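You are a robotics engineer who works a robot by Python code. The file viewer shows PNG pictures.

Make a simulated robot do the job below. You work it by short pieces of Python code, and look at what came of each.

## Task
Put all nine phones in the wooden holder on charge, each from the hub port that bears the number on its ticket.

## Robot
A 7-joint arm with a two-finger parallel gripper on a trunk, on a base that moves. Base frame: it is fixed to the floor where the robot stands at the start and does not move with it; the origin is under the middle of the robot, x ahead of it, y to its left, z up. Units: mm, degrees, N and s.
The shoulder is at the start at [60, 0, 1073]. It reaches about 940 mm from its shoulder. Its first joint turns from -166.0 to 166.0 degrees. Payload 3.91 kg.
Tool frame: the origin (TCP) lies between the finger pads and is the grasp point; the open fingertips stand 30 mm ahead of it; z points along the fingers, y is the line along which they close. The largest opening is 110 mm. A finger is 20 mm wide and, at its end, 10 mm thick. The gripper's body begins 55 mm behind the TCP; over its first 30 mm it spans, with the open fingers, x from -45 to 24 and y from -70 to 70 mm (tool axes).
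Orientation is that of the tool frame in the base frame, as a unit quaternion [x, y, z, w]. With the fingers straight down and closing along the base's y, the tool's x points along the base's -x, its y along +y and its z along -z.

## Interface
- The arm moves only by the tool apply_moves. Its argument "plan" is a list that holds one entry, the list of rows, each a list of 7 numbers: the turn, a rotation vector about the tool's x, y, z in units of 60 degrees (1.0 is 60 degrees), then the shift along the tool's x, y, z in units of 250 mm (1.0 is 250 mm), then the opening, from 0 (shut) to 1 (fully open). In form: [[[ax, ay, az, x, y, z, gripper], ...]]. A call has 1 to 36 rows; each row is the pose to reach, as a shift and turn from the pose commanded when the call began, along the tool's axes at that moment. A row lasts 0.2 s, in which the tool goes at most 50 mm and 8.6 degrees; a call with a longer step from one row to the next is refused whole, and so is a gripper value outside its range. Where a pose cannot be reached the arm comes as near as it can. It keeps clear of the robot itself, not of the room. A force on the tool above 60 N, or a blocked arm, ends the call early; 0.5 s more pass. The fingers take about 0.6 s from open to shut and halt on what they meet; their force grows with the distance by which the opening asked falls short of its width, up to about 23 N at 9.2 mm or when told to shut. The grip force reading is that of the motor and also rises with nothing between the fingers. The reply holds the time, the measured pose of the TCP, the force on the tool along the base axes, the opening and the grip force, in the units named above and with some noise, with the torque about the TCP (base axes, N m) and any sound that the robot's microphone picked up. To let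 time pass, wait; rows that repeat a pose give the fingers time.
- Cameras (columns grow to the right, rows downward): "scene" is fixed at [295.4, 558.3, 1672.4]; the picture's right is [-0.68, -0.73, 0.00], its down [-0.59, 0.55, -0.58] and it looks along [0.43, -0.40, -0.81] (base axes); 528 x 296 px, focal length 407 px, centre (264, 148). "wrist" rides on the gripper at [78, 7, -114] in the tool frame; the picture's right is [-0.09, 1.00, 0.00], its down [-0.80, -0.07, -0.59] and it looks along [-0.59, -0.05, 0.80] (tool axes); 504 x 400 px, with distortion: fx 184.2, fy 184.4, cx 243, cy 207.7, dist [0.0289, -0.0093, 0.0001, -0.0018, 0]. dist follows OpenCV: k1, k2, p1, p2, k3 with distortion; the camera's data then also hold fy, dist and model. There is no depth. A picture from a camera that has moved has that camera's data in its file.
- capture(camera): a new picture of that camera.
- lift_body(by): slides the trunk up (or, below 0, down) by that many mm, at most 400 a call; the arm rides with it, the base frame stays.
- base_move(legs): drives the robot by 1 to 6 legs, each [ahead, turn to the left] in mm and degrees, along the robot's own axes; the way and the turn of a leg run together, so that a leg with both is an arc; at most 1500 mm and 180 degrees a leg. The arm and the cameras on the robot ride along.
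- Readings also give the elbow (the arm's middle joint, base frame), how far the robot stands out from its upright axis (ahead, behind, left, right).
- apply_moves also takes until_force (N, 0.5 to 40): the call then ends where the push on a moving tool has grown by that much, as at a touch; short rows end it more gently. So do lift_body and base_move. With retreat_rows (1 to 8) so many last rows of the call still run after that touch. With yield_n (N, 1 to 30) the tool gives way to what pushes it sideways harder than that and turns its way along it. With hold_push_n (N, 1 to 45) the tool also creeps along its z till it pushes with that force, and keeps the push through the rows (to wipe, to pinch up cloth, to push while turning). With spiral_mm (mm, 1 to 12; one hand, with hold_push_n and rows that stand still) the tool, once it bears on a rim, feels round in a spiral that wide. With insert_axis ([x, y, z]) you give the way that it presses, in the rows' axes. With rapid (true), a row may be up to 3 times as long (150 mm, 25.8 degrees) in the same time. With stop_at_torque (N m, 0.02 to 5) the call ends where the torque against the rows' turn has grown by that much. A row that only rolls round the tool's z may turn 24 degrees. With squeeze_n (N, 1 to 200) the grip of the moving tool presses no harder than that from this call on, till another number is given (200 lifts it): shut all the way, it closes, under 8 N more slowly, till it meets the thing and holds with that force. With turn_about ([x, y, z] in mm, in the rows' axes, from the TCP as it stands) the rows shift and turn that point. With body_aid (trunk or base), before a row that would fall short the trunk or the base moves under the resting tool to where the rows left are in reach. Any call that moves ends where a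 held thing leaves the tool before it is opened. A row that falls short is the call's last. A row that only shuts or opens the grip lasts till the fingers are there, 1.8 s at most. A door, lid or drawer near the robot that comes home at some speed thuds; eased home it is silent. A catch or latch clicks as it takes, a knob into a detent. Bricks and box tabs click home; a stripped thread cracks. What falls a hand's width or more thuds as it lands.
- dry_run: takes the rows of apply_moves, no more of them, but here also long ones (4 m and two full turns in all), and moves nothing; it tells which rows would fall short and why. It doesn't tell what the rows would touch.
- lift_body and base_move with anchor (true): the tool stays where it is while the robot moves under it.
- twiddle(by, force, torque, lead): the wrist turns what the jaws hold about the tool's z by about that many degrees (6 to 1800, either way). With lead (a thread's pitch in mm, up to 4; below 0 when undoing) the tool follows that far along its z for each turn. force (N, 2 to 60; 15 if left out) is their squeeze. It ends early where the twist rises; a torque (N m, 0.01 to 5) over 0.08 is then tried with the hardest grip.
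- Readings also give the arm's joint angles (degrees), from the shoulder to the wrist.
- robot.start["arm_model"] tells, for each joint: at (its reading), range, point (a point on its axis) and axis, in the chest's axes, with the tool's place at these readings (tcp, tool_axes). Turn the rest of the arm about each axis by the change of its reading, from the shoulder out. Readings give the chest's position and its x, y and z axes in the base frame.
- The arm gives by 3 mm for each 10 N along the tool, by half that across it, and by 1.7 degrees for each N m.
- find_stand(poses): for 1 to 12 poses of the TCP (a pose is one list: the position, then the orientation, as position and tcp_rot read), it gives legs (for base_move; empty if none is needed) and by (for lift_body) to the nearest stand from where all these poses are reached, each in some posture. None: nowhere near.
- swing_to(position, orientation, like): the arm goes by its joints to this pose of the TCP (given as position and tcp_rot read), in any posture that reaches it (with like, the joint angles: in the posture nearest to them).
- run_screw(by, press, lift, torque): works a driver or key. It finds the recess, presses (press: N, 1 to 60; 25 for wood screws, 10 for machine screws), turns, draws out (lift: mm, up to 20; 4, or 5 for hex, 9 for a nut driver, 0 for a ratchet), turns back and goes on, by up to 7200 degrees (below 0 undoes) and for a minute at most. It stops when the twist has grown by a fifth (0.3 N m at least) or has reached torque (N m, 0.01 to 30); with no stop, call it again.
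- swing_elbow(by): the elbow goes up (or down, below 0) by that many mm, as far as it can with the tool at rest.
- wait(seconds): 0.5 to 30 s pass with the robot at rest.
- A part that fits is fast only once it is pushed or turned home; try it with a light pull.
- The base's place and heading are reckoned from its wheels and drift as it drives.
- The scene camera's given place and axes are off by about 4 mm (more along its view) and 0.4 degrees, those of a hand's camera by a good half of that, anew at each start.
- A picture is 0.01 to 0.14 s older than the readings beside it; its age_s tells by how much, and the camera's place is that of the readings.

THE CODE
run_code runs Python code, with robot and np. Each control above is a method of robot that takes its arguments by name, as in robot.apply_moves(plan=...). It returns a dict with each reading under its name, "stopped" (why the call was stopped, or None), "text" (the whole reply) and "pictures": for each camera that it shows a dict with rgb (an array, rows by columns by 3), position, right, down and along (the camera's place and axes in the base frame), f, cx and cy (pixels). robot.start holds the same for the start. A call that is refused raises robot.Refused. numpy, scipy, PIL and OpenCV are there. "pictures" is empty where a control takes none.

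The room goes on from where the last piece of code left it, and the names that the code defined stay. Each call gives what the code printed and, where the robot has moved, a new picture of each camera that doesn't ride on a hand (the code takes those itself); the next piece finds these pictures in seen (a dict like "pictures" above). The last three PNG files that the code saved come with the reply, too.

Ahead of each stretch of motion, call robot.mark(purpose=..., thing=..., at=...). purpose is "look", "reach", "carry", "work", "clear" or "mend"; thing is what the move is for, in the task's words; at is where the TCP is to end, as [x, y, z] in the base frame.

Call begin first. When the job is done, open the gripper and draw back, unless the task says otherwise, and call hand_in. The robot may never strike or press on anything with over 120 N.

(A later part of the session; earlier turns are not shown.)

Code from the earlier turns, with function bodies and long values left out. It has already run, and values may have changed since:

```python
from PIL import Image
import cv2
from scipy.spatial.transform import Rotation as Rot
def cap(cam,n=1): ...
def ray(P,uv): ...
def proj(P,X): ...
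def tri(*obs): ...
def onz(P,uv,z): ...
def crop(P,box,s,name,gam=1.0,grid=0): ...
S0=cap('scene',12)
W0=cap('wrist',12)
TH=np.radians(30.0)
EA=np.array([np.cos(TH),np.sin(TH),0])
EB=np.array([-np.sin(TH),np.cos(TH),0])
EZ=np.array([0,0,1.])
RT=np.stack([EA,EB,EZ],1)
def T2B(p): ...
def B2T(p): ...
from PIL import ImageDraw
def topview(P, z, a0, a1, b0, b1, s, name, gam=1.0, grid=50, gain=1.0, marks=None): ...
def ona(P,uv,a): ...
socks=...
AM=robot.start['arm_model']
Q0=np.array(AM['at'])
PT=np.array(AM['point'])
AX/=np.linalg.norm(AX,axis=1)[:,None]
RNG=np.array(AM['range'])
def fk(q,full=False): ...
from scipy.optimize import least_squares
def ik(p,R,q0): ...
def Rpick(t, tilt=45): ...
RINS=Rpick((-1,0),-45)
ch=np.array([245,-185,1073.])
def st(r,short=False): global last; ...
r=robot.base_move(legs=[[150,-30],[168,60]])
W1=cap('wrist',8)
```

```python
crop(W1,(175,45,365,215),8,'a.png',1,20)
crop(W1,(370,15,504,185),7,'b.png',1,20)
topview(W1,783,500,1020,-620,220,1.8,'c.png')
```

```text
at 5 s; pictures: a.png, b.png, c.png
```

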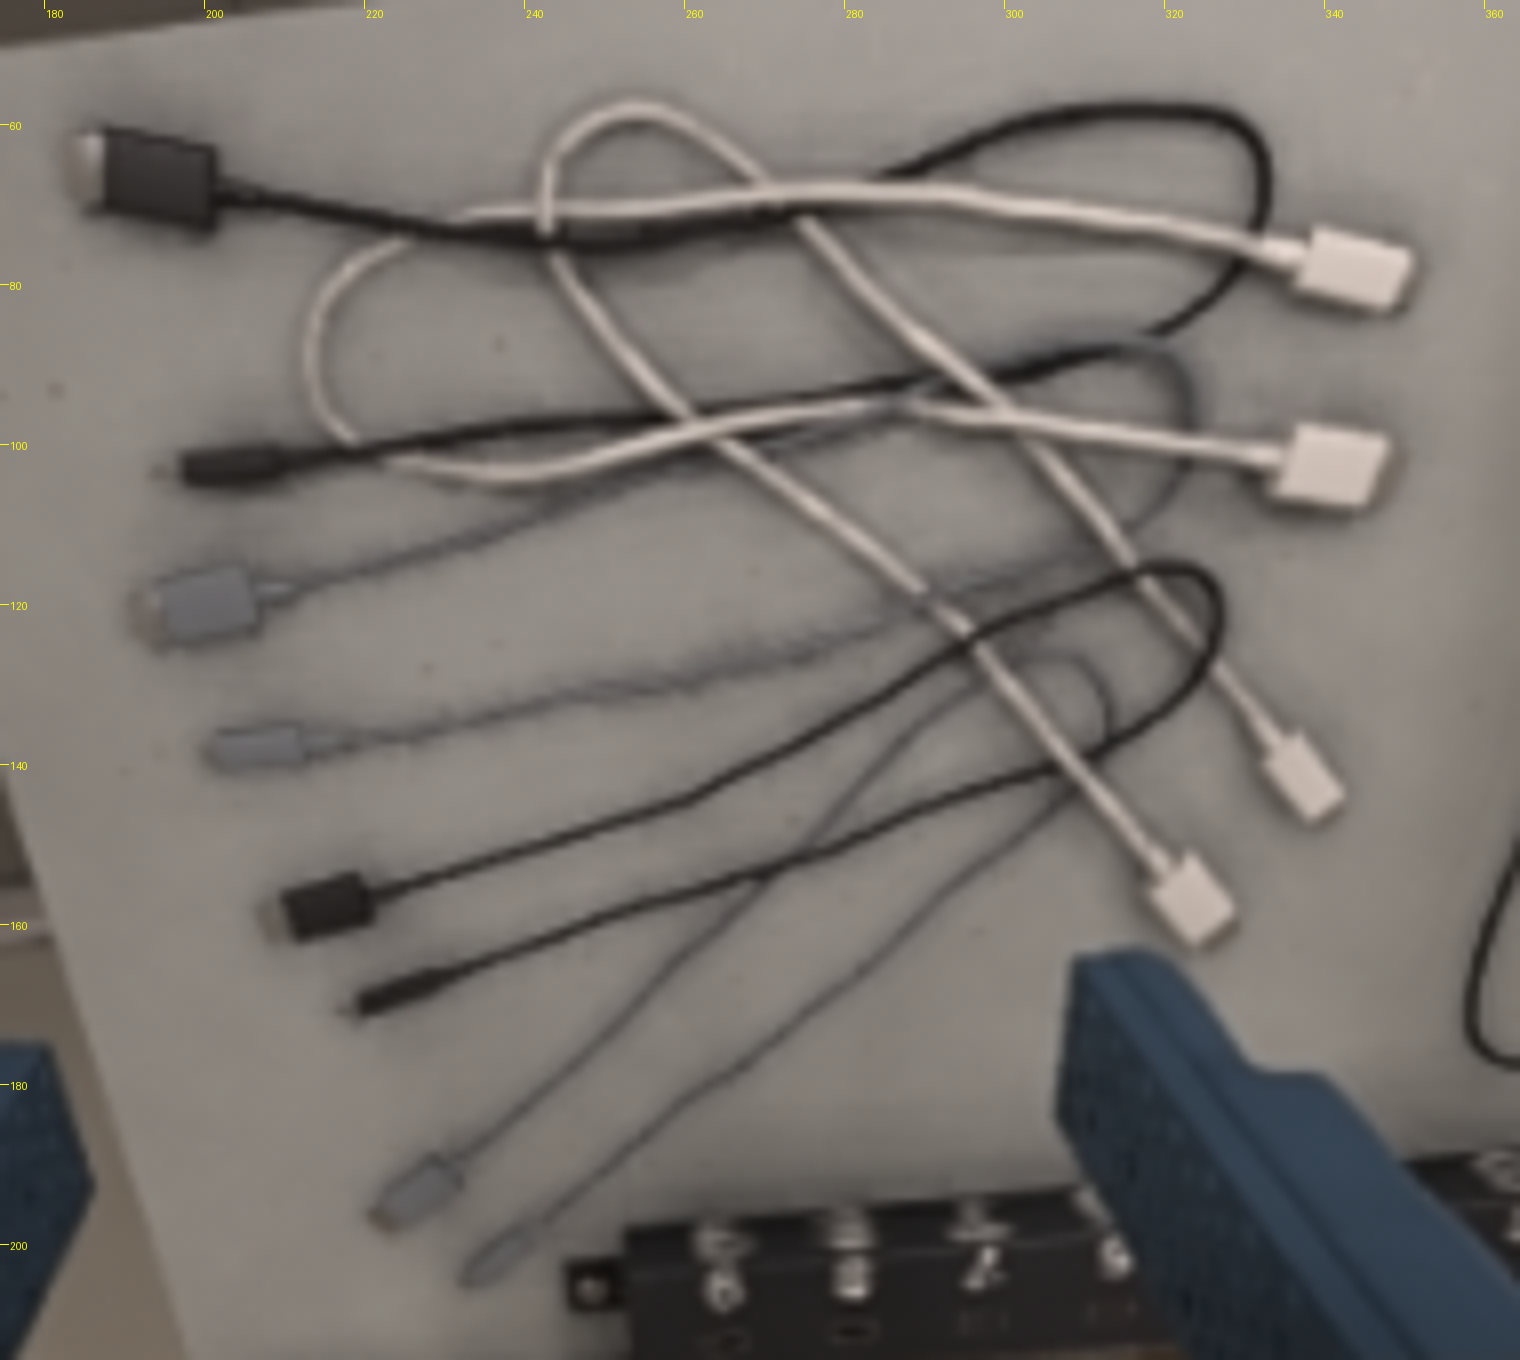

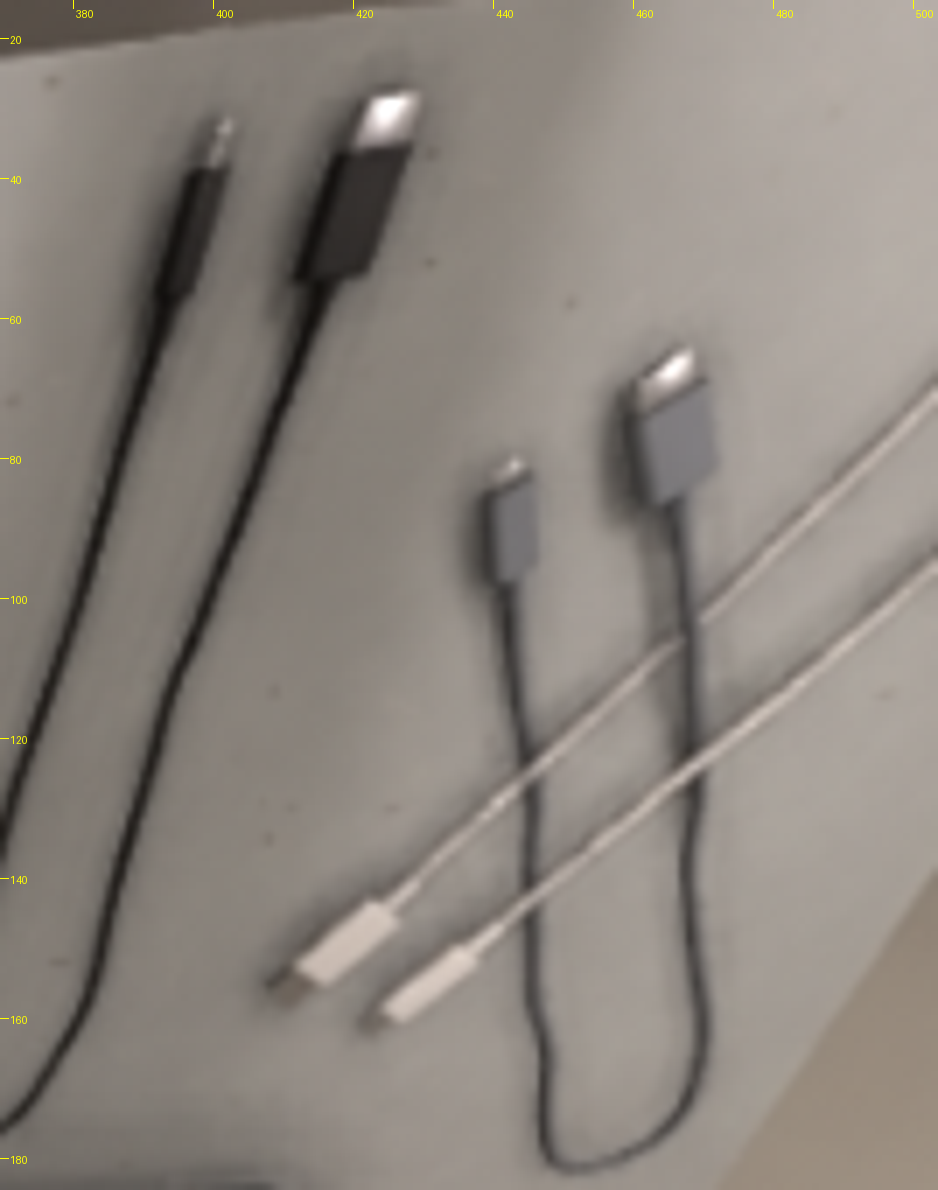

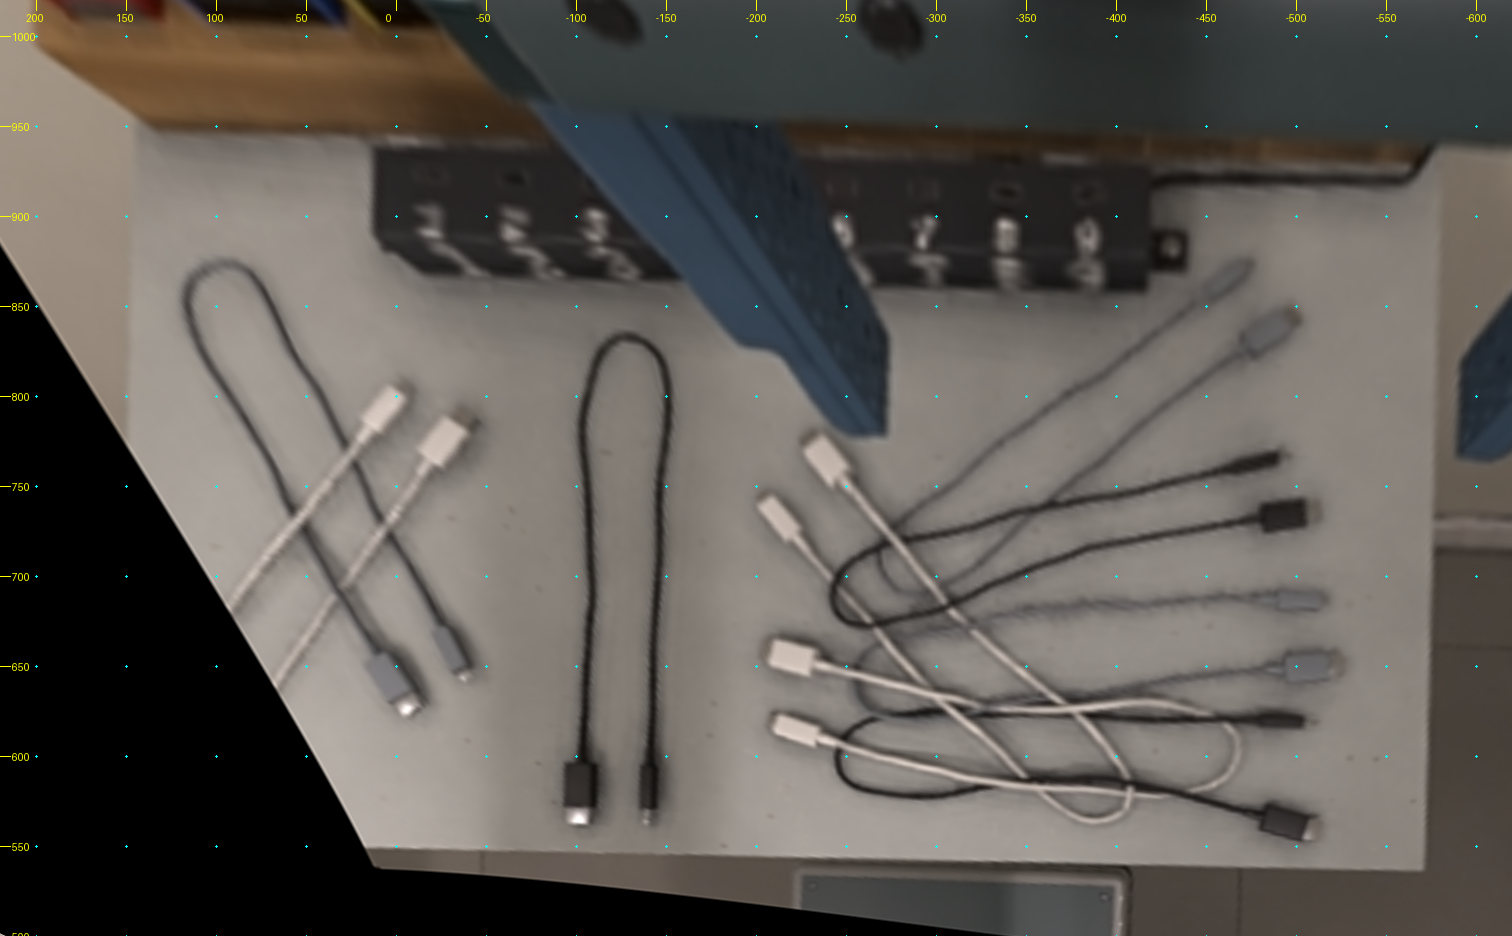

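```python
from scipy.spatial.transform import Slerp
from scipy.ndimage import gaussian_filter1d
def pose(r=None):
    r=r or last
    return B2T(r['position']), RT.T@Rot.from_quat(r['tcp_rot']).as_matrix()
GRIP=1.0
def mkrows(wps,v=42,w=7.5,smooth=18,g0=None,ease=True):
    """wps: list of (pos,R,grip) in the table frame"""
    p0,R0=pose(); g0=GRIP if g0 is None else g0
    P=[p0];Qs=[Rot.from_matrix(R0)];G=[g0]
    for p,R,g in wps:
        P.append(np.array(p,float));Qs.append(Qs[-1] if R is None else Rot.from_matrix(R));G.append(G[-1] if g is None else g)
    pp=[];qq=[];gg=[]
    for i in range(len(P)-1):
        rv=(Qs[i].inv()*Qs[i+1]).as_rotvec()
        n=max(2,int(40*max(np.linalg.norm(P[i+1]-P[i])/v,np.degrees(np.linalg.norm(rv))/w)))
        for s in np.arange(n)/n:
            pp.append(P[i]+(P[i+1]-P[i])*s);q=(Qs[i]*Rot.from_rotvec(rv*s)).as_quat()
            if qq and q@qq[-1]<0:q=-q
            qq.append(q);gg.append(G[i]+(G[i+1]-G[i])*s)
    q=Qs[-1].as_quat(); q=q if q@qq[-1]>0 else -q
    pp.append(P[-1]);qq.append(q);gg.append(G[-1])
    X=np.c_[pp,qq,gg]
    if smooth and len(wps)>1:
        k=min(len(X)-1,4*smooth); Xp=np.r_[2*X[0]-X[k:0:-1],X,2*X[-1]-X[-2:-k-2:-1]]
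        X=gaussian_filter1d(Xp,min(smooth,k/4),axis=0)[k:k+len(X)]
    L=(len(X)-1)/40
    if ease and L>2:
        N=int(np.ceil(L+1.5)); sp=np.ones(N); sp[0]=.5; sp[-1]=.3; sp[-2]=.7
    else: N=max(1,int(np.ceil(L))); sp=np.ones(N)
    u=np.cumsum(sp)/sp.sum()*(len(X)-1)
    Y=np.stack([np.interp(u,np.arange(len(X)),X[:,j]) for j in range(8)],1)
    rows=[]
    for y in Y:
        R=Rot.from_quat(y[3:7]).as_matrix()
        rows.append([*(np.degrees(Rot.from_matrix(R0.T@R).as_rotvec())/60),*(R0.T@(y[:3]-p0)/250),float(np.clip(y[7],0,1))])
    return [[float(x) for x in r] for r in rows]
def go(wps,v=42,w=7.5,smooth=18,hold=0,dry=False,ease=True,**kw):
    global GRIP
    rows=mkrows(wps,v,w,smooth,ease=ease); rows+= [rows[-1]]*hold
    if dry:
        r=robot.dry_run(plan=[rows]); print(len(rows),r['text']); return r
    r=robot.apply_moves(plan=[rows],**kw); GRIP=rows[-1][6]; st(r); return r
def mark(purpose,thing,p): robot.mark(purpose=purpose,thing=thing,at=[float(x) for x in T2B(p)])
ZT=780.
def pickpose(corner,t,tilt=45,clear=0.7):
    R=Rpick(t,tilt); return np.array([corner[0],corner[1],ZT+clear])-R[:,2]*30+R[:,0]*10,R
p,R=pickpose((590,-102),(-1,0))
hov=p+np.array([0,0,45])
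go([(hov+[0,-20,60],R,0.4),(hov,R,0.32)],dry=True)
mark('reach','USB plug of the black cable',hov)
go([(hov+[0,-20,60],R,0.4),(hov,R,0.32)])
W2=cap('wrist',8); crop(W2,(0,0,504,260),3,'a.png',1,20)
topview(W2,788,540,660,-170,-50,8,'b.png',grid=10)
```

```text
12 every row is in reach
t 8.4 P [ 603.3 -102.6  852.6] F [-0.5 -0.3 -0.3] w 35.6 gf 0.1 q [ -8  46   7 114   4  65   9] stop None
    ["joints allow a turn about the tool's z of: [230.0, -250.0]"]
at 8 s; pictures: scene, a.png, b.png
```

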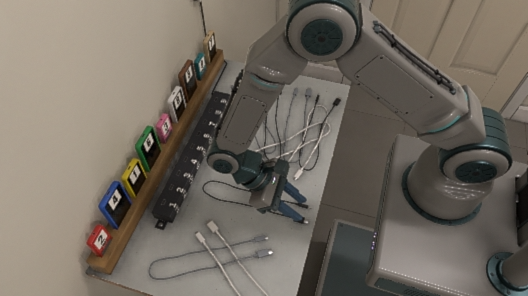

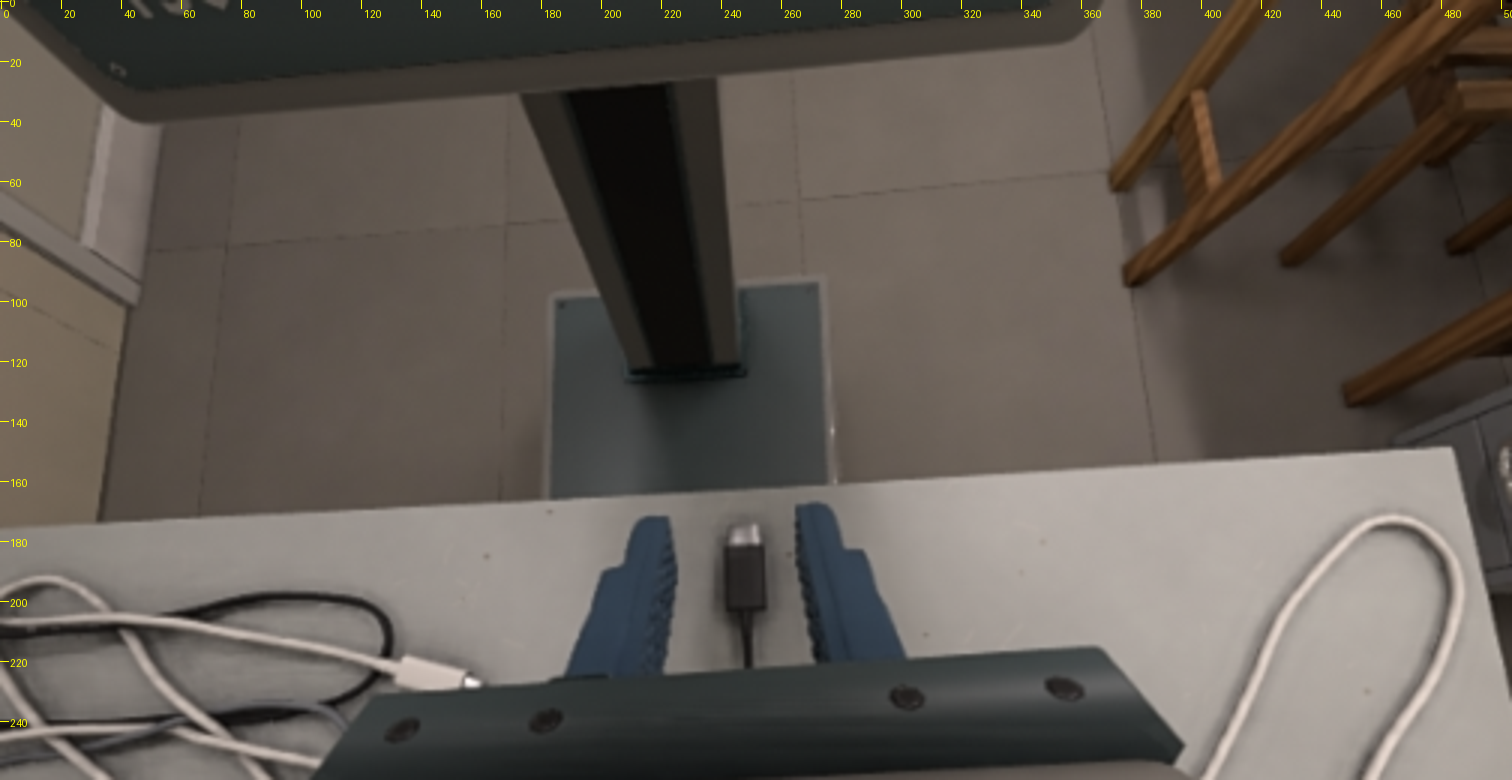

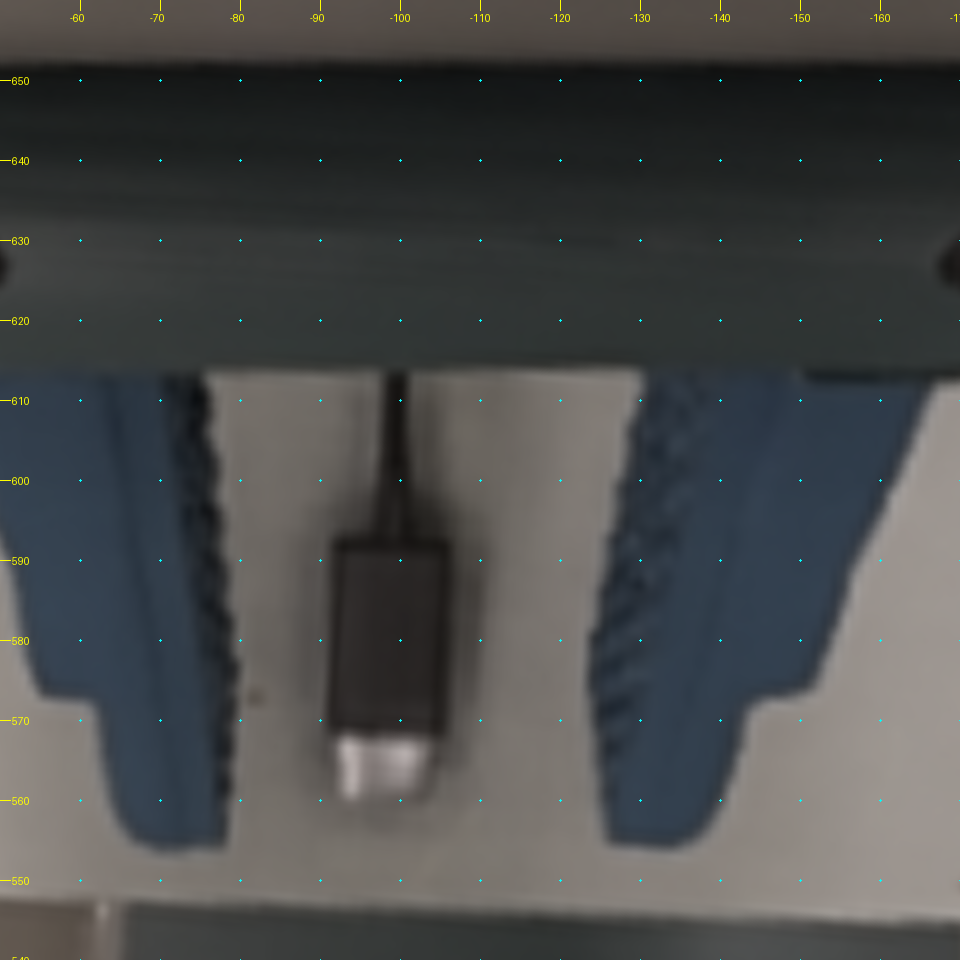

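```python
def tool2B(x,r=None):
    r=r or last; return np.array(r['position'])+Rot.from_quat(r['tcp_rot']).apply(x)
w_=last['grip_width']/2
for x in (10,-10):
  for y in (-w_,w_): print(x,y,proj(W2,tool2B([x,y,30])))
Rb=Rot.from_quat(last['tcp_rot']).as_matrix()
np.set_printoptions(precision=3,suppress=True)
print(Rb.T@(W2['position']-last['position']),Rb.T@W2['right'],Rb.T@W2['down'],Rb.T@W2['along'])
print(last['position'],last['tcp_rot'],W2['position'])
np.set_printoptions(precision=1,suppress=True)
crop(W2,(195,155,305,230),14,'a.png',0.7,5)
# table specks seen in both
for a,b in [((358.3,42.7),(162.3,185)),((377,26.3),(183.2,170)),((427.5,36.3),(262.7,184.3))]:
    X,e=tri((W1,a),(W2,b));print(B2T(X),e)
print(B2T(onz(W2,(2,175.3),780)),B2T(onz(W2,(483.5,149),780)),B2T(onz(W1,(147.5,54.5),780)))
```

```text
10 -17.8 [219.5 174.3]
10 17.8 [261.8 170.9]
-10 -17.8 [223.1 194.4]
-10 17.8 [262.5 191.4]
[  77.657    8.198 -111.508] [-0.089  0.996  0.   ] [-0.801 -0.071 -0.594] [-0.592 -0.053  0.804]
[573.8, 212.8, 852.6] [-0.241, 0.892, -0.099, -0.369] [590.3 231.7 986.4]
[ 563.8 -202.5  774.4] [array([ 1.1, -2.4]), array([-0.5,  2.5])]
[ 546.9 -176.5  774.9] [array([ 1.3, -2.4]), array([-0.5,  2.4])]
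[570.4 -81.7 768.5] [array([ 1.7, -2.3]), array([-0.8,  2.5])]
[ 535.3 -399.9  780. ] [550. 158. 780.] [ 536.2 -570.7  780. ]
at 8 s; pictures: a.png
```

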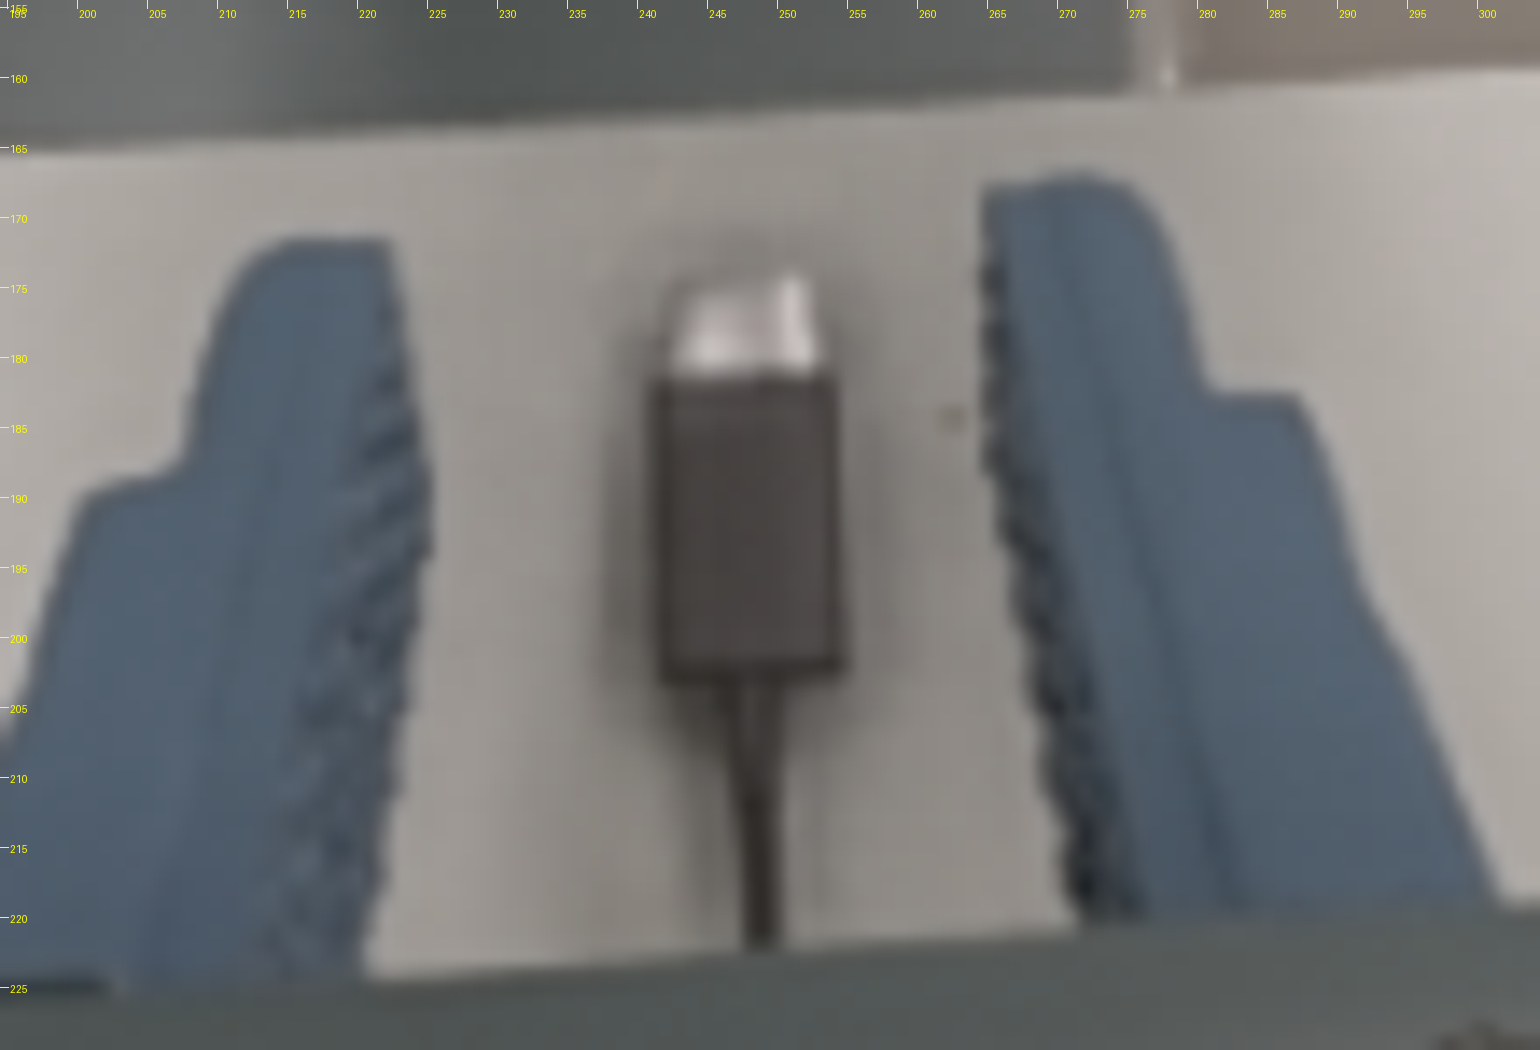

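```python
np.set_printoptions(precision=2,suppress=True)
c=robot.capture(camera='wrist'); print(c['text'],c['taken'],c['pictures']['wrist']['position'])
for i in range(3):
    r=robot.wait(seconds=0.5); st(r); c=robot.capture(camera='wrist')['pictures']['wrist']
    Rb=Rot.from_quat(r['tcp_rot']).as_matrix(); print(r['position'],r['tcp_rot'],c['position'],Rb.T@(c['position']-r['position']),r['joint angles'],r['chest position'],r['robot x, y, heading'])
```

```text
taken  [590.3 231.7 986.4]
t 8.9 P [ 603.14 -102.73  852.7 ] F [-0.07  0.27 -0.5 ] w 35.6 gf 0.1 q [ -8  46   7 114   4  65   9] stop None
    ['mean force: [-0.03, 0.11, -0.06]']
[573.7, 212.6, 852.7] [-0.241, 0.892, -0.1, -0.369] [590.2 231.5 986.6] [  77.79    7.94 -111.56] [-7.6, 45.6, 6.7, 114.3, 3.8, 64.6, 8.7] [302.1, -37.7, 1073.5] [299.8, -40.0, 27.4]
t 9.4 P [ 603.14 -102.73  852.8 ] F [-0.6  -0.23 -0.2 ] w 35.6 gf 0.0 q [ -8  46   7 114   4  65   9] stop None
    ['mean force: [-0.16, 0.04, -0.15]']
[573.7, 212.6, 852.8] [-0.241, 0.892, -0.1, -0.369] [590.2 231.5 986.6] [  77.72    7.94 -111.49] [-7.6, 45.6, 6.7, 114.3, 3.8, 64.6, 8.7] [302.1, -37.7, 1073.5] [299.8, -40.0, 27.4]
t 9.9 P [ 603.14 -102.73  852.8 ] F [ 0.1   0.17 -0.9 ] w 35.6 gf 0.0 q [ -8  46   7 114   4  65   9] stop None
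    ['mean force: [0.3, -0.13, 0.33]']
[573.7, 212.6, 852.8] [-0.241, 0.892, -0.1, -0.369] [590.2 231.5 986.6] [  77.72    7.94 -111.49] [-7.6, 45.6, 6.7, 114.3, 3.8, 64.6, 8.7] [302.1, -37.7, 1073.5] [299.8, -40.0, 27.4]
at 10 s; pictures: scene
```

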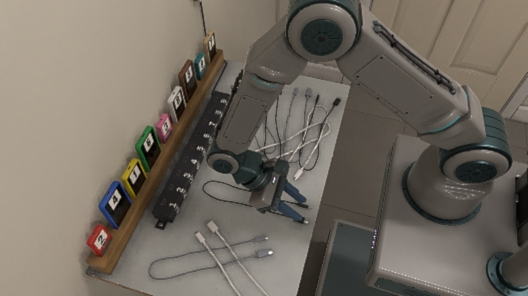

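```python
a=crop(W1,(160,165,200,205),16,None,0.7,5);b=crop(W1,(295,155,335,195),16,None,0.7,5)
I=Image.new('RGB',(1280,640));I.paste(a,(0,0));I.paste(b,(640,0));I.save('a.png')
r1p=np.array([774.5,-34.3,1092.9]);R1=Rot.from_quat([-0.239,0.971,0,0]).as_matrix()
print(R1.T@(W1['position']-r1p),R1.T@W1['right'],R1.T@W1['down'],R1.T@W1['along'])
S2=cap('scene',8); crop(S2,(240,160,330,240),12,'b.png',0.8,10)
```

```text
[  76.37    6.15 -112.9 ] [-0.09  1.   -0.  ] [-0.8  -0.07 -0.59] [-0.59 -0.05  0.8 ]
at 10 s; pictures: a.png, b.png
```

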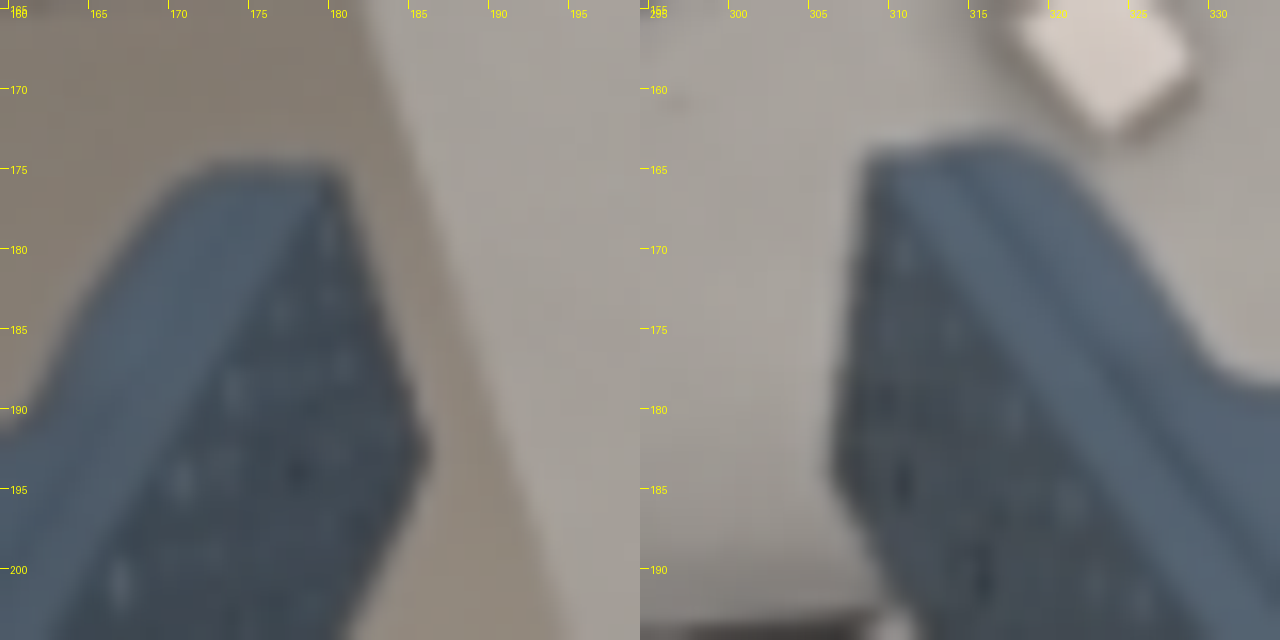

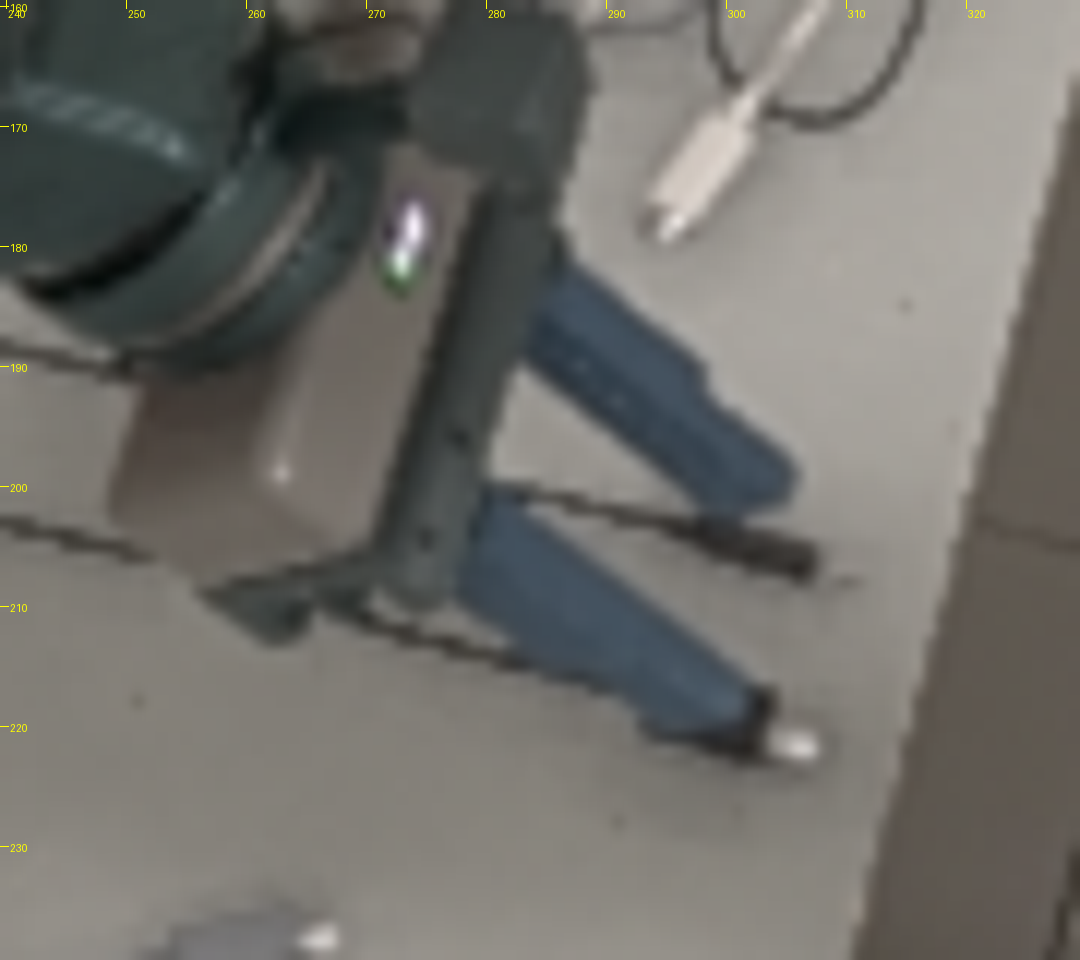

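```python
CR=np.array([[-0.0880,0.9961,-0.0003],[-0.8011,-0.0705,-0.5944],[-0.5921,-0.0521,0.8042]])
u_,s_,vt=np.linalg.svd(CR);CR=u_@vt
INTR={k:W2[k] for k in ('f','fy','cx','cy','dist')}
def camT(c,rv=(0,0,0)):
    M=CR@Rot.from_rotvec(rv).as_matrix().T
    return dict(INTR,position=np.array(c),right=M[0],down=M[1],along=M[2])
obs=[((1,-54.85),(180.8,174.8)),((-1,-54.85),(186.4,192.8)),((1,54.85),(308.5,163.9)),((-1,54.85),(306.4,184.2)),((1,-17.8),(222.4,171.4)),((1,17.8),(264.6,167.6)),((-1,-17.8),(225.3,189.5))]
def f(x):
    C=camT(x[:3],x[3:6]); r=[proj(C,[s*x[6],y,30])-uv for (s,y),uv in obs]
    return np.r_[np.ravel(r)/0.3,x[3:6]/np.radians(0.25),(x[:3]-[78,7,-114])/3]
o=least_squares(f,[78,7,-114,0,0,0,10]); print(o.x[:3],np.degrees(o.x[3:6]),o.x[6],o.fun[:14]*.3)
CT=camT(o.x[:3],o.x[3:6])
def world(C,r=None):
    r=r or last;Rb=Rot.from_quat(r['tcp_rot']).as_matrix()
    return dict(INTR,position=np.array(r['position'])+Rb@C['position'],right=Rb@C['right'],down=Rb@C['down'],along=Rb@C['along'])
W2c=dict(world(CT),rgb=W2['rgb']); W1c=dict(world(CT,{'position':r1p,'tcp_rot':[-0.239,0.971,0,0]}),rgb=W1['rgb'])
for a,b in [((358.3,42.7),(162.3,185)),((377,26.3),(183.2,170)),((427.5,36.3),(262.7,184.3))]:
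    X,e=tri((W1c,a),(W2c,b));print(B2T(X),e)
for uv in [(240.6,181.6),(254.2,181.2),(241.5,203.5),(255.1,202.8),(247,174)]: print(B2T(onz(W2c,uv,788)))
```

```text
[  76.6     6.05 -116.06] [ 0.16 -0.01  0.07] 9.31356493024176 [-0.42 -0.23 -0.12  0.03  0.2   0.23 -0.29 -0.47  0.36 -0.17 -0.33  0.26
  0.61  0.37]
[ 565.99 -205.03  777.29] [array([ 0.4, -1. ]), array([-0.2,  1. ])]
[ 549.   -179.03  777.57] [array([ 0.5, -0.9]), array([-0.2,  0.9])]
[572.4  -83.94 770.16] [array([ 0.9, -1.2]), array([-0.4,  1.3])]
[ 570.73 -108.96  788.  ]
[571.43 -93.63 788.  ]
[ 595.81 -109.34  788.  ]
[596.05 -94.26 788.  ]
[ 562.42 -101.21  788.  ]
at 10 s; pictures: none, as the robot has not moved
```

```python
np.set_printoptions(precision=1,suppress=True)
p,R=pickpose((588.5,-101.6),(-1,0.02),clear=0)
mark('reach','USB plug of the black cable',p)
go([(p+[0,0,8],R,0.27)],v=25)
W3=cap('wrist',4); r3=last
go([(p+[0,0,-6],R,0.27)],v=2,ease=False,until_force=2.5)
W4=cap('wrist',4); r4=last
print(last['text'])
crop(W4,(195,145,305,230),10,'a.png',0.7,5)
```

```text
t 10.7 P [ 602.9 -101.3  816. ] F [-0.2  0.1  0.2] w 29.5 gf 0.1 q [ -8  51   6 113   4  61   9] stop None
    ["joints allow a turn about the tool's z of: [220.0, -250.0]"]
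t 12.5 P [ 604.7 -100.5  809. ] F [0.3 0.4 0.2] w 29.5 gf 0.0 q [ -8  52   6 112   4  60   9] stop stopped in row 6: the force on the tool changed by as much as was asked; the commanded pose now lies on the row's line, as far along as the tool got
    ["joints allow a turn about the tool's z of: [220.0, -250.0]", "stopped in row 6: the force on the tool changed by as much as was asked; the commanded pose now lies on the row's line, as far along as the tool got"]
time_s: 12.5
position: [573.9, 215.3, 809.0]
tcp_rot: [-0.23, 0.894, -0.097, -0.371]
contact_force: [0.1, 0.5, 0.2]
wrist_torque: [-0.02, -0.01, -0.02]
grip_width: 29.5
gripper_force: 0.0
joint angles: [-7.6, 51.9, 6.3, 112.2, 4.3, 60.4, 8.8]
elbow: [618.8, 178.7, 1275.5]
joints allow a turn about the tool's z of: [220.0, -250.0]
trunk travel left (down, up): [-518.0, 92.0]
robot x, y, heading: [299.8, -40.0, 27.4]
stands out: [563.0, 250.0, 258.0, 258.0]
chest position: [302.2, -37.7, 1073.5]
chest axes: [[0.8852, 0.4653, -0.0001], [-0.4653, 0.8852, -0.0001], [0.0, 0.0001, 1.0]]
stopped in row 6: the force on the tool changed by as much as was asked; the commanded pose now lies on the row's line, as far along as the tool got
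at 12 s; pictures: scene, a.png
```

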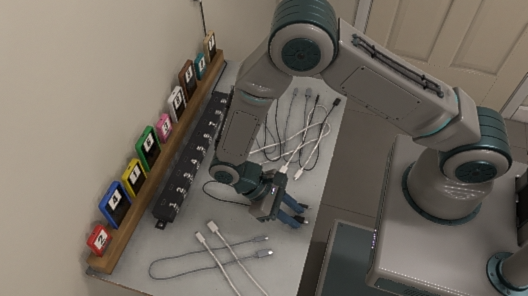

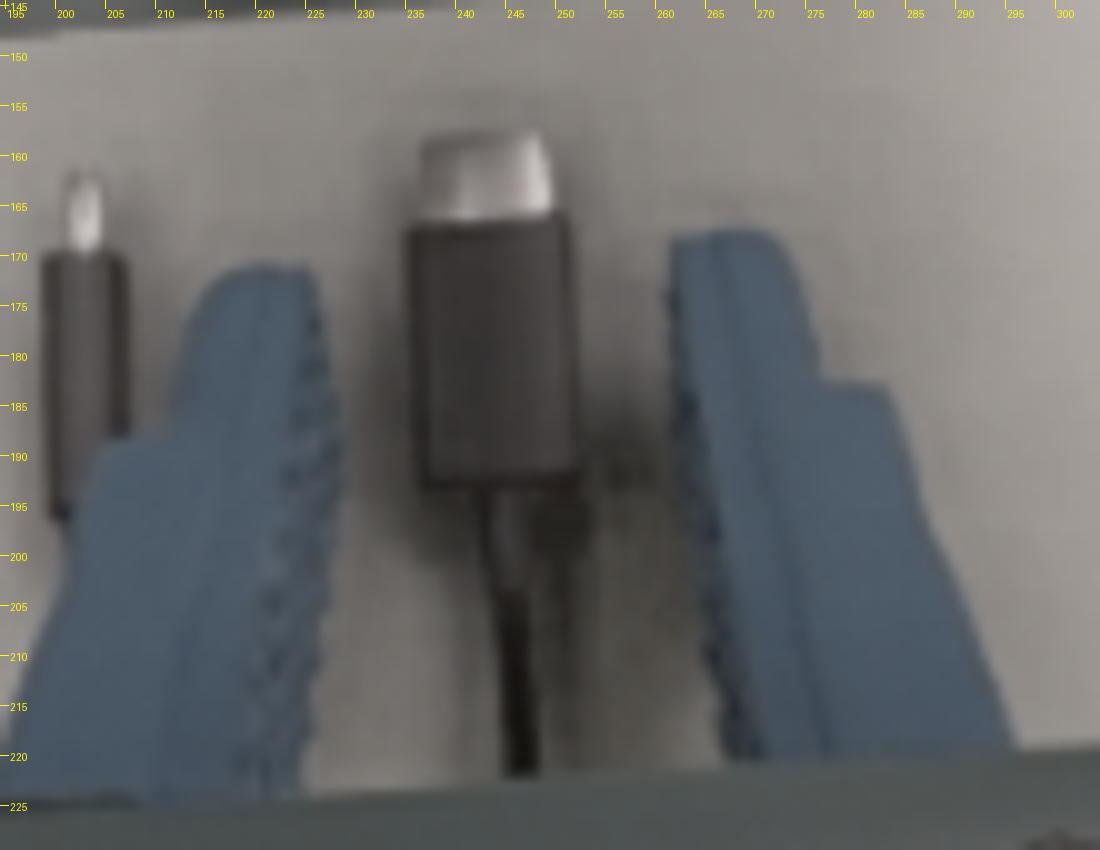

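```python
go([(np.array([602.8,-101.4,807.6]),R,0.2)],hold=2)
```

```text
t 13.2 P [ 602.1 -101.2  809. ] F [2.1 0.7 8. ] w 21.4 gf 0.0 q [ -7  52   6 113   5  60   9] stop None
    ['mean force: [1.98, 1.69, 4.27]', "joints allow a turn about the tool's z of: [220.0, -250.0]"]
at 13 s; pictures: scene
```

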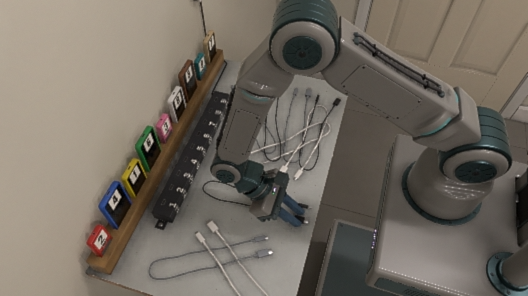

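```python
ZT=780.7
def rel(steps,show=True,**kw):
    """steps: list of (dp in table frame from the commanded pose, grip)"""
    global GRIP,last
    p0,R0=pose(); rows=[[0,0,0,*[float(x) for x in R0.T@np.array(d,float)/250],float(g)] for d,g in steps]
    r=robot.apply_moves(plan=[rows],**kw); GRIP=rows[-1][6]
    if show: st(r)
    else: last=r
    return r
rel([((0,0,2.0),0.16),((0,0,2.0),0.0),((0,0,2.0),0.0)])
W5=cap('wrist',6); r5=last
crop(W5,(195,145,305,230),10,'a.png',0.7,5)
```

```text
t 13.9 P [601.4 -99.9 810. ] F [ 1.2 -0.9  0.1] w 15.2 gf 22.7 q [ -7  52   6 113   5  60   8] stop None
    ['mean force: [-0.25, 0.38, 0.18]', "joints allow a turn about the tool's z of: [220.0, -250.0]"]
at 14 s; pictures: scene, a.png
```

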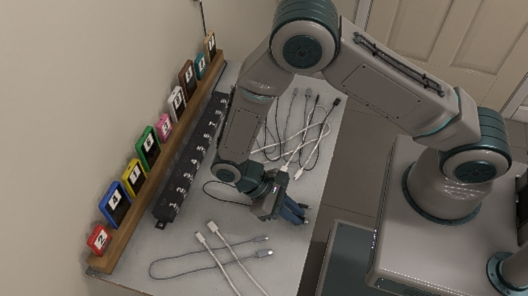

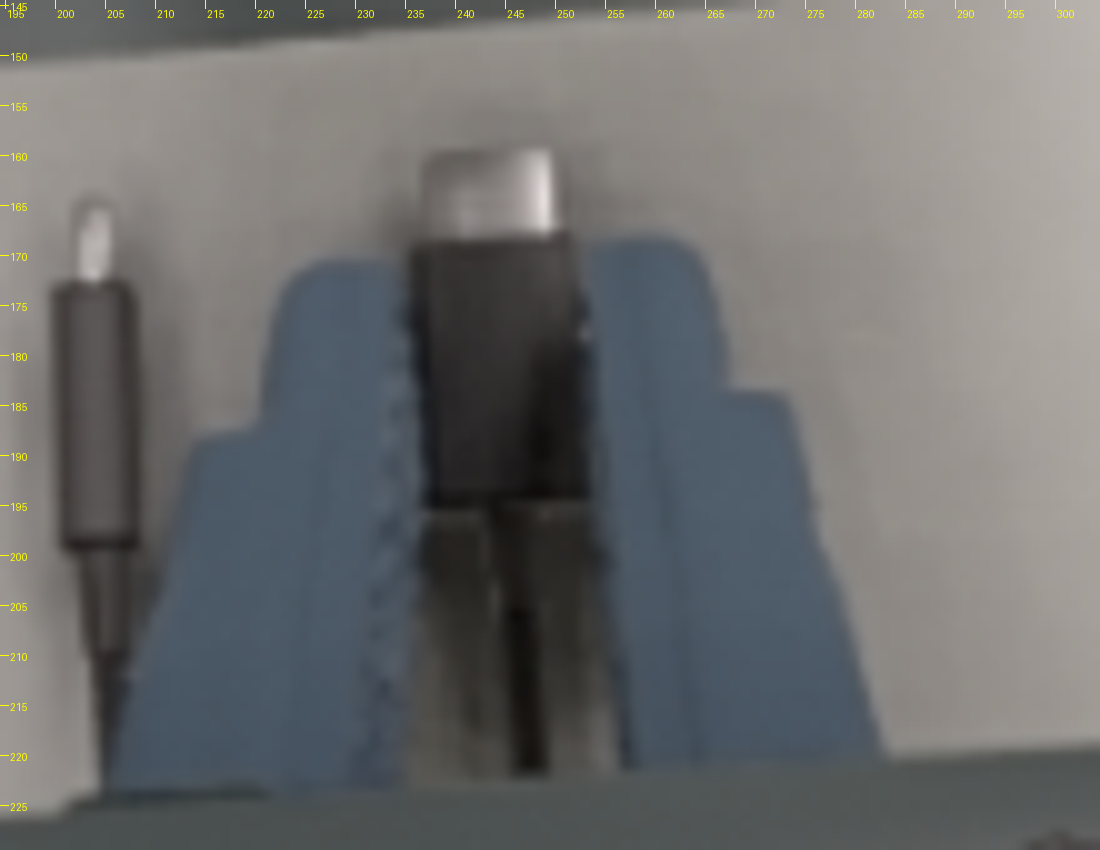

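```python
np.set_printoptions(precision=2,suppress=True)
# features: scene px, W1 px, height
F=[((282.5,171),(341,102.5),788),((298,174),(344,78),786),((243.7,155.3),(323.3,157),788),((252.3,166.3),(337.3,141.3),786),((278.7,90.3),(215.3,158),788),((336.3,101.5),(194.3,67),788),((300.3,219),(420.3,44.5),788),((263.5,253),(466.3,77.5),788),((211.7,225.8),(419.5,149),787),((349.5,85.3),(147.5,54.5),780.7),((314.8,185),(358.3,42.7),780.7),((325.8,90.8),(174,93.5),780.7)]
A=np.array([onz(S0,a,z) for a,b,z in F]);B=np.array([onz(W1c,b,z) for a,b,z in F])
def f(x):
    R=Rot.from_rotvec([0,0,x[2]]).as_matrix(); return (A@R.T+[x[0],x[1],0]-B)[:,:2].ravel()
o=least_squares(f,[0,0,0]); print(o.x[:2],np.degrees(o.x[2]));print(o.fun.reshape(-1,2).T)
SX=o.x
def sfix(P):
    R=Rot.from_rotvec([0,0,SX[2]]).as_matrix(); Q=dict(P); Q['position']=R@P['position']+[SX[0],SX[1],0]
    for k in ('right','down','along'):Q[k]=R@P[k]
    return Q
TH=np.radians(30.0)+SX[2]
EA=np.array([np.cos(TH),np.sin(TH),0]);EB=np.array([-np.sin(TH),np.cos(TH),0]);RT=np.stack([EA,EB,EZ],1)
S0c=sfix(S0)
sp=[(163.3,201.5),(171,186.5),(178.3,172.2),(185.3,158.7),(192,145.3),(198.3,133),(204.3,121),(210,109.8),(215.5,98.7)]
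for i,uv in {1:(378,203.5),7:(281,210.7),8:(264.7,212.3),6:(297.3,209.7)}.items():
    X,e=tri((S0c,sp[i]),(W1c,uv)); print(i+1,B2T(X),e)
U=np.array([1,0,1])/2**.5;N=np.array([1,0,-1])/2**.5;Y=np.array([0,1.,0])
def inhand(uv,n):
    d=ray(CT,uv);X=CT['position']+d*(n-CT['position']@N)/(d@N);return np.array([X@U,X@Y,X@N])
for uv,n in [((235.3,169),-21.3),((251.7,167.7),-21.3),((237,195.5),-21.3),((253,194.3),-21.3),((236.7,160),-23),((249.8,159.3),-23)]: print(inhand(uv,n))
```

```text
[1.6  9.75] -1.3522481674105786
[[-0.22  0.26  1.13  2.27  1.26 -0.14 -4.03 -2.32  3.77  1.93 -0.5  -3.42]
 [-0.01 -2.03  0.63  0.07  0.27 -2.84  0.56  1.84  1.26 -6.81 -2.07  9.12]]
2 [905.25 -71.67 808.23] [array([0.1, 0.1]), array([-0. ,  0.1])]
8 [ 900.58 -325.57  813.54] [array([0.5, 0.5]), array([-0.2,  0.7])]
9 [ 901.35 -369.54  813.16] [array([0.4, 0.4]), array([-0.1,  0.6])]
7 [ 900.26 -282.46  815.1 ] [array([0.5, 0.5]), array([-0.1,  0.6])]
[ 31.4   -7.47 -21.3 ]
[ 31.36   7.23 -21.3 ]
[  7.14  -7.33 -21.3 ]
[  7.16   6.71 -21.3 ]
[ 40.44  -5.86 -23.  ]
[ 40.05   6.07 -23.  ]
at 14 s; pictures: none, as the robot has not moved
```

```python
np.set_printoptions(precision=1,suppress=True)
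def inspose(tip,u,n,y=0,R=None):
    R=RINS if R is None else R
    return np.array(tip,float)-R@(u*U+n*N+y*Y),R
def mid(Ra,Rb,s): return (Rot.from_matrix(Ra)*Rot.from_rotvec(s*Rot.from_matrix(Ra.T@Rb).as_rotvec())).as_matrix()
VIEWS=[]
def wcap(n=6):
    P=cap('wrist',n); Q=dict(world(CT),rgb=P['rgb'],raw={k:v for k,v in P.items() if k!='rgb'},r={k:last[k] for k in ('position','tcp_rot','joint angles','grip_width')}); VIEWS.append(Q); return Q
def scap(n=6): return sfix(cap('scene',n))
p0,R0=pose()
p,R=inspose((903,-71,865),40.2,-25.3)
wp=[(p0+[15,0,50],R0,0),((p0+p)/2+[0,0,70],mid(R0,R,.5),0),(p+[0,0,15],R,0),(p,R,0)]
go(wp,dry=True)
mark('carry','USB plug of the black cable to hub port 2',p)
go(wp)
V=wcap(); crop(V,(0,0,504,260),3,'a.png',0.8,20)
S=scap(); crop(S,(60,100,360,296),5,'b.png',0.9,20)
```

```text
16 every row is in reach
t 17.5 P [878.8 -73.8 904.6] F [ 0.   0.4 -0.7] w 15.2 gf 22.9 q [-35  40 -25 118  -4 -19  26] stop None
    ["joints allow a turn about the tool's z of: [290.0, -310.0]"]
at 18 s; pictures: scene, a.png, b.png
```

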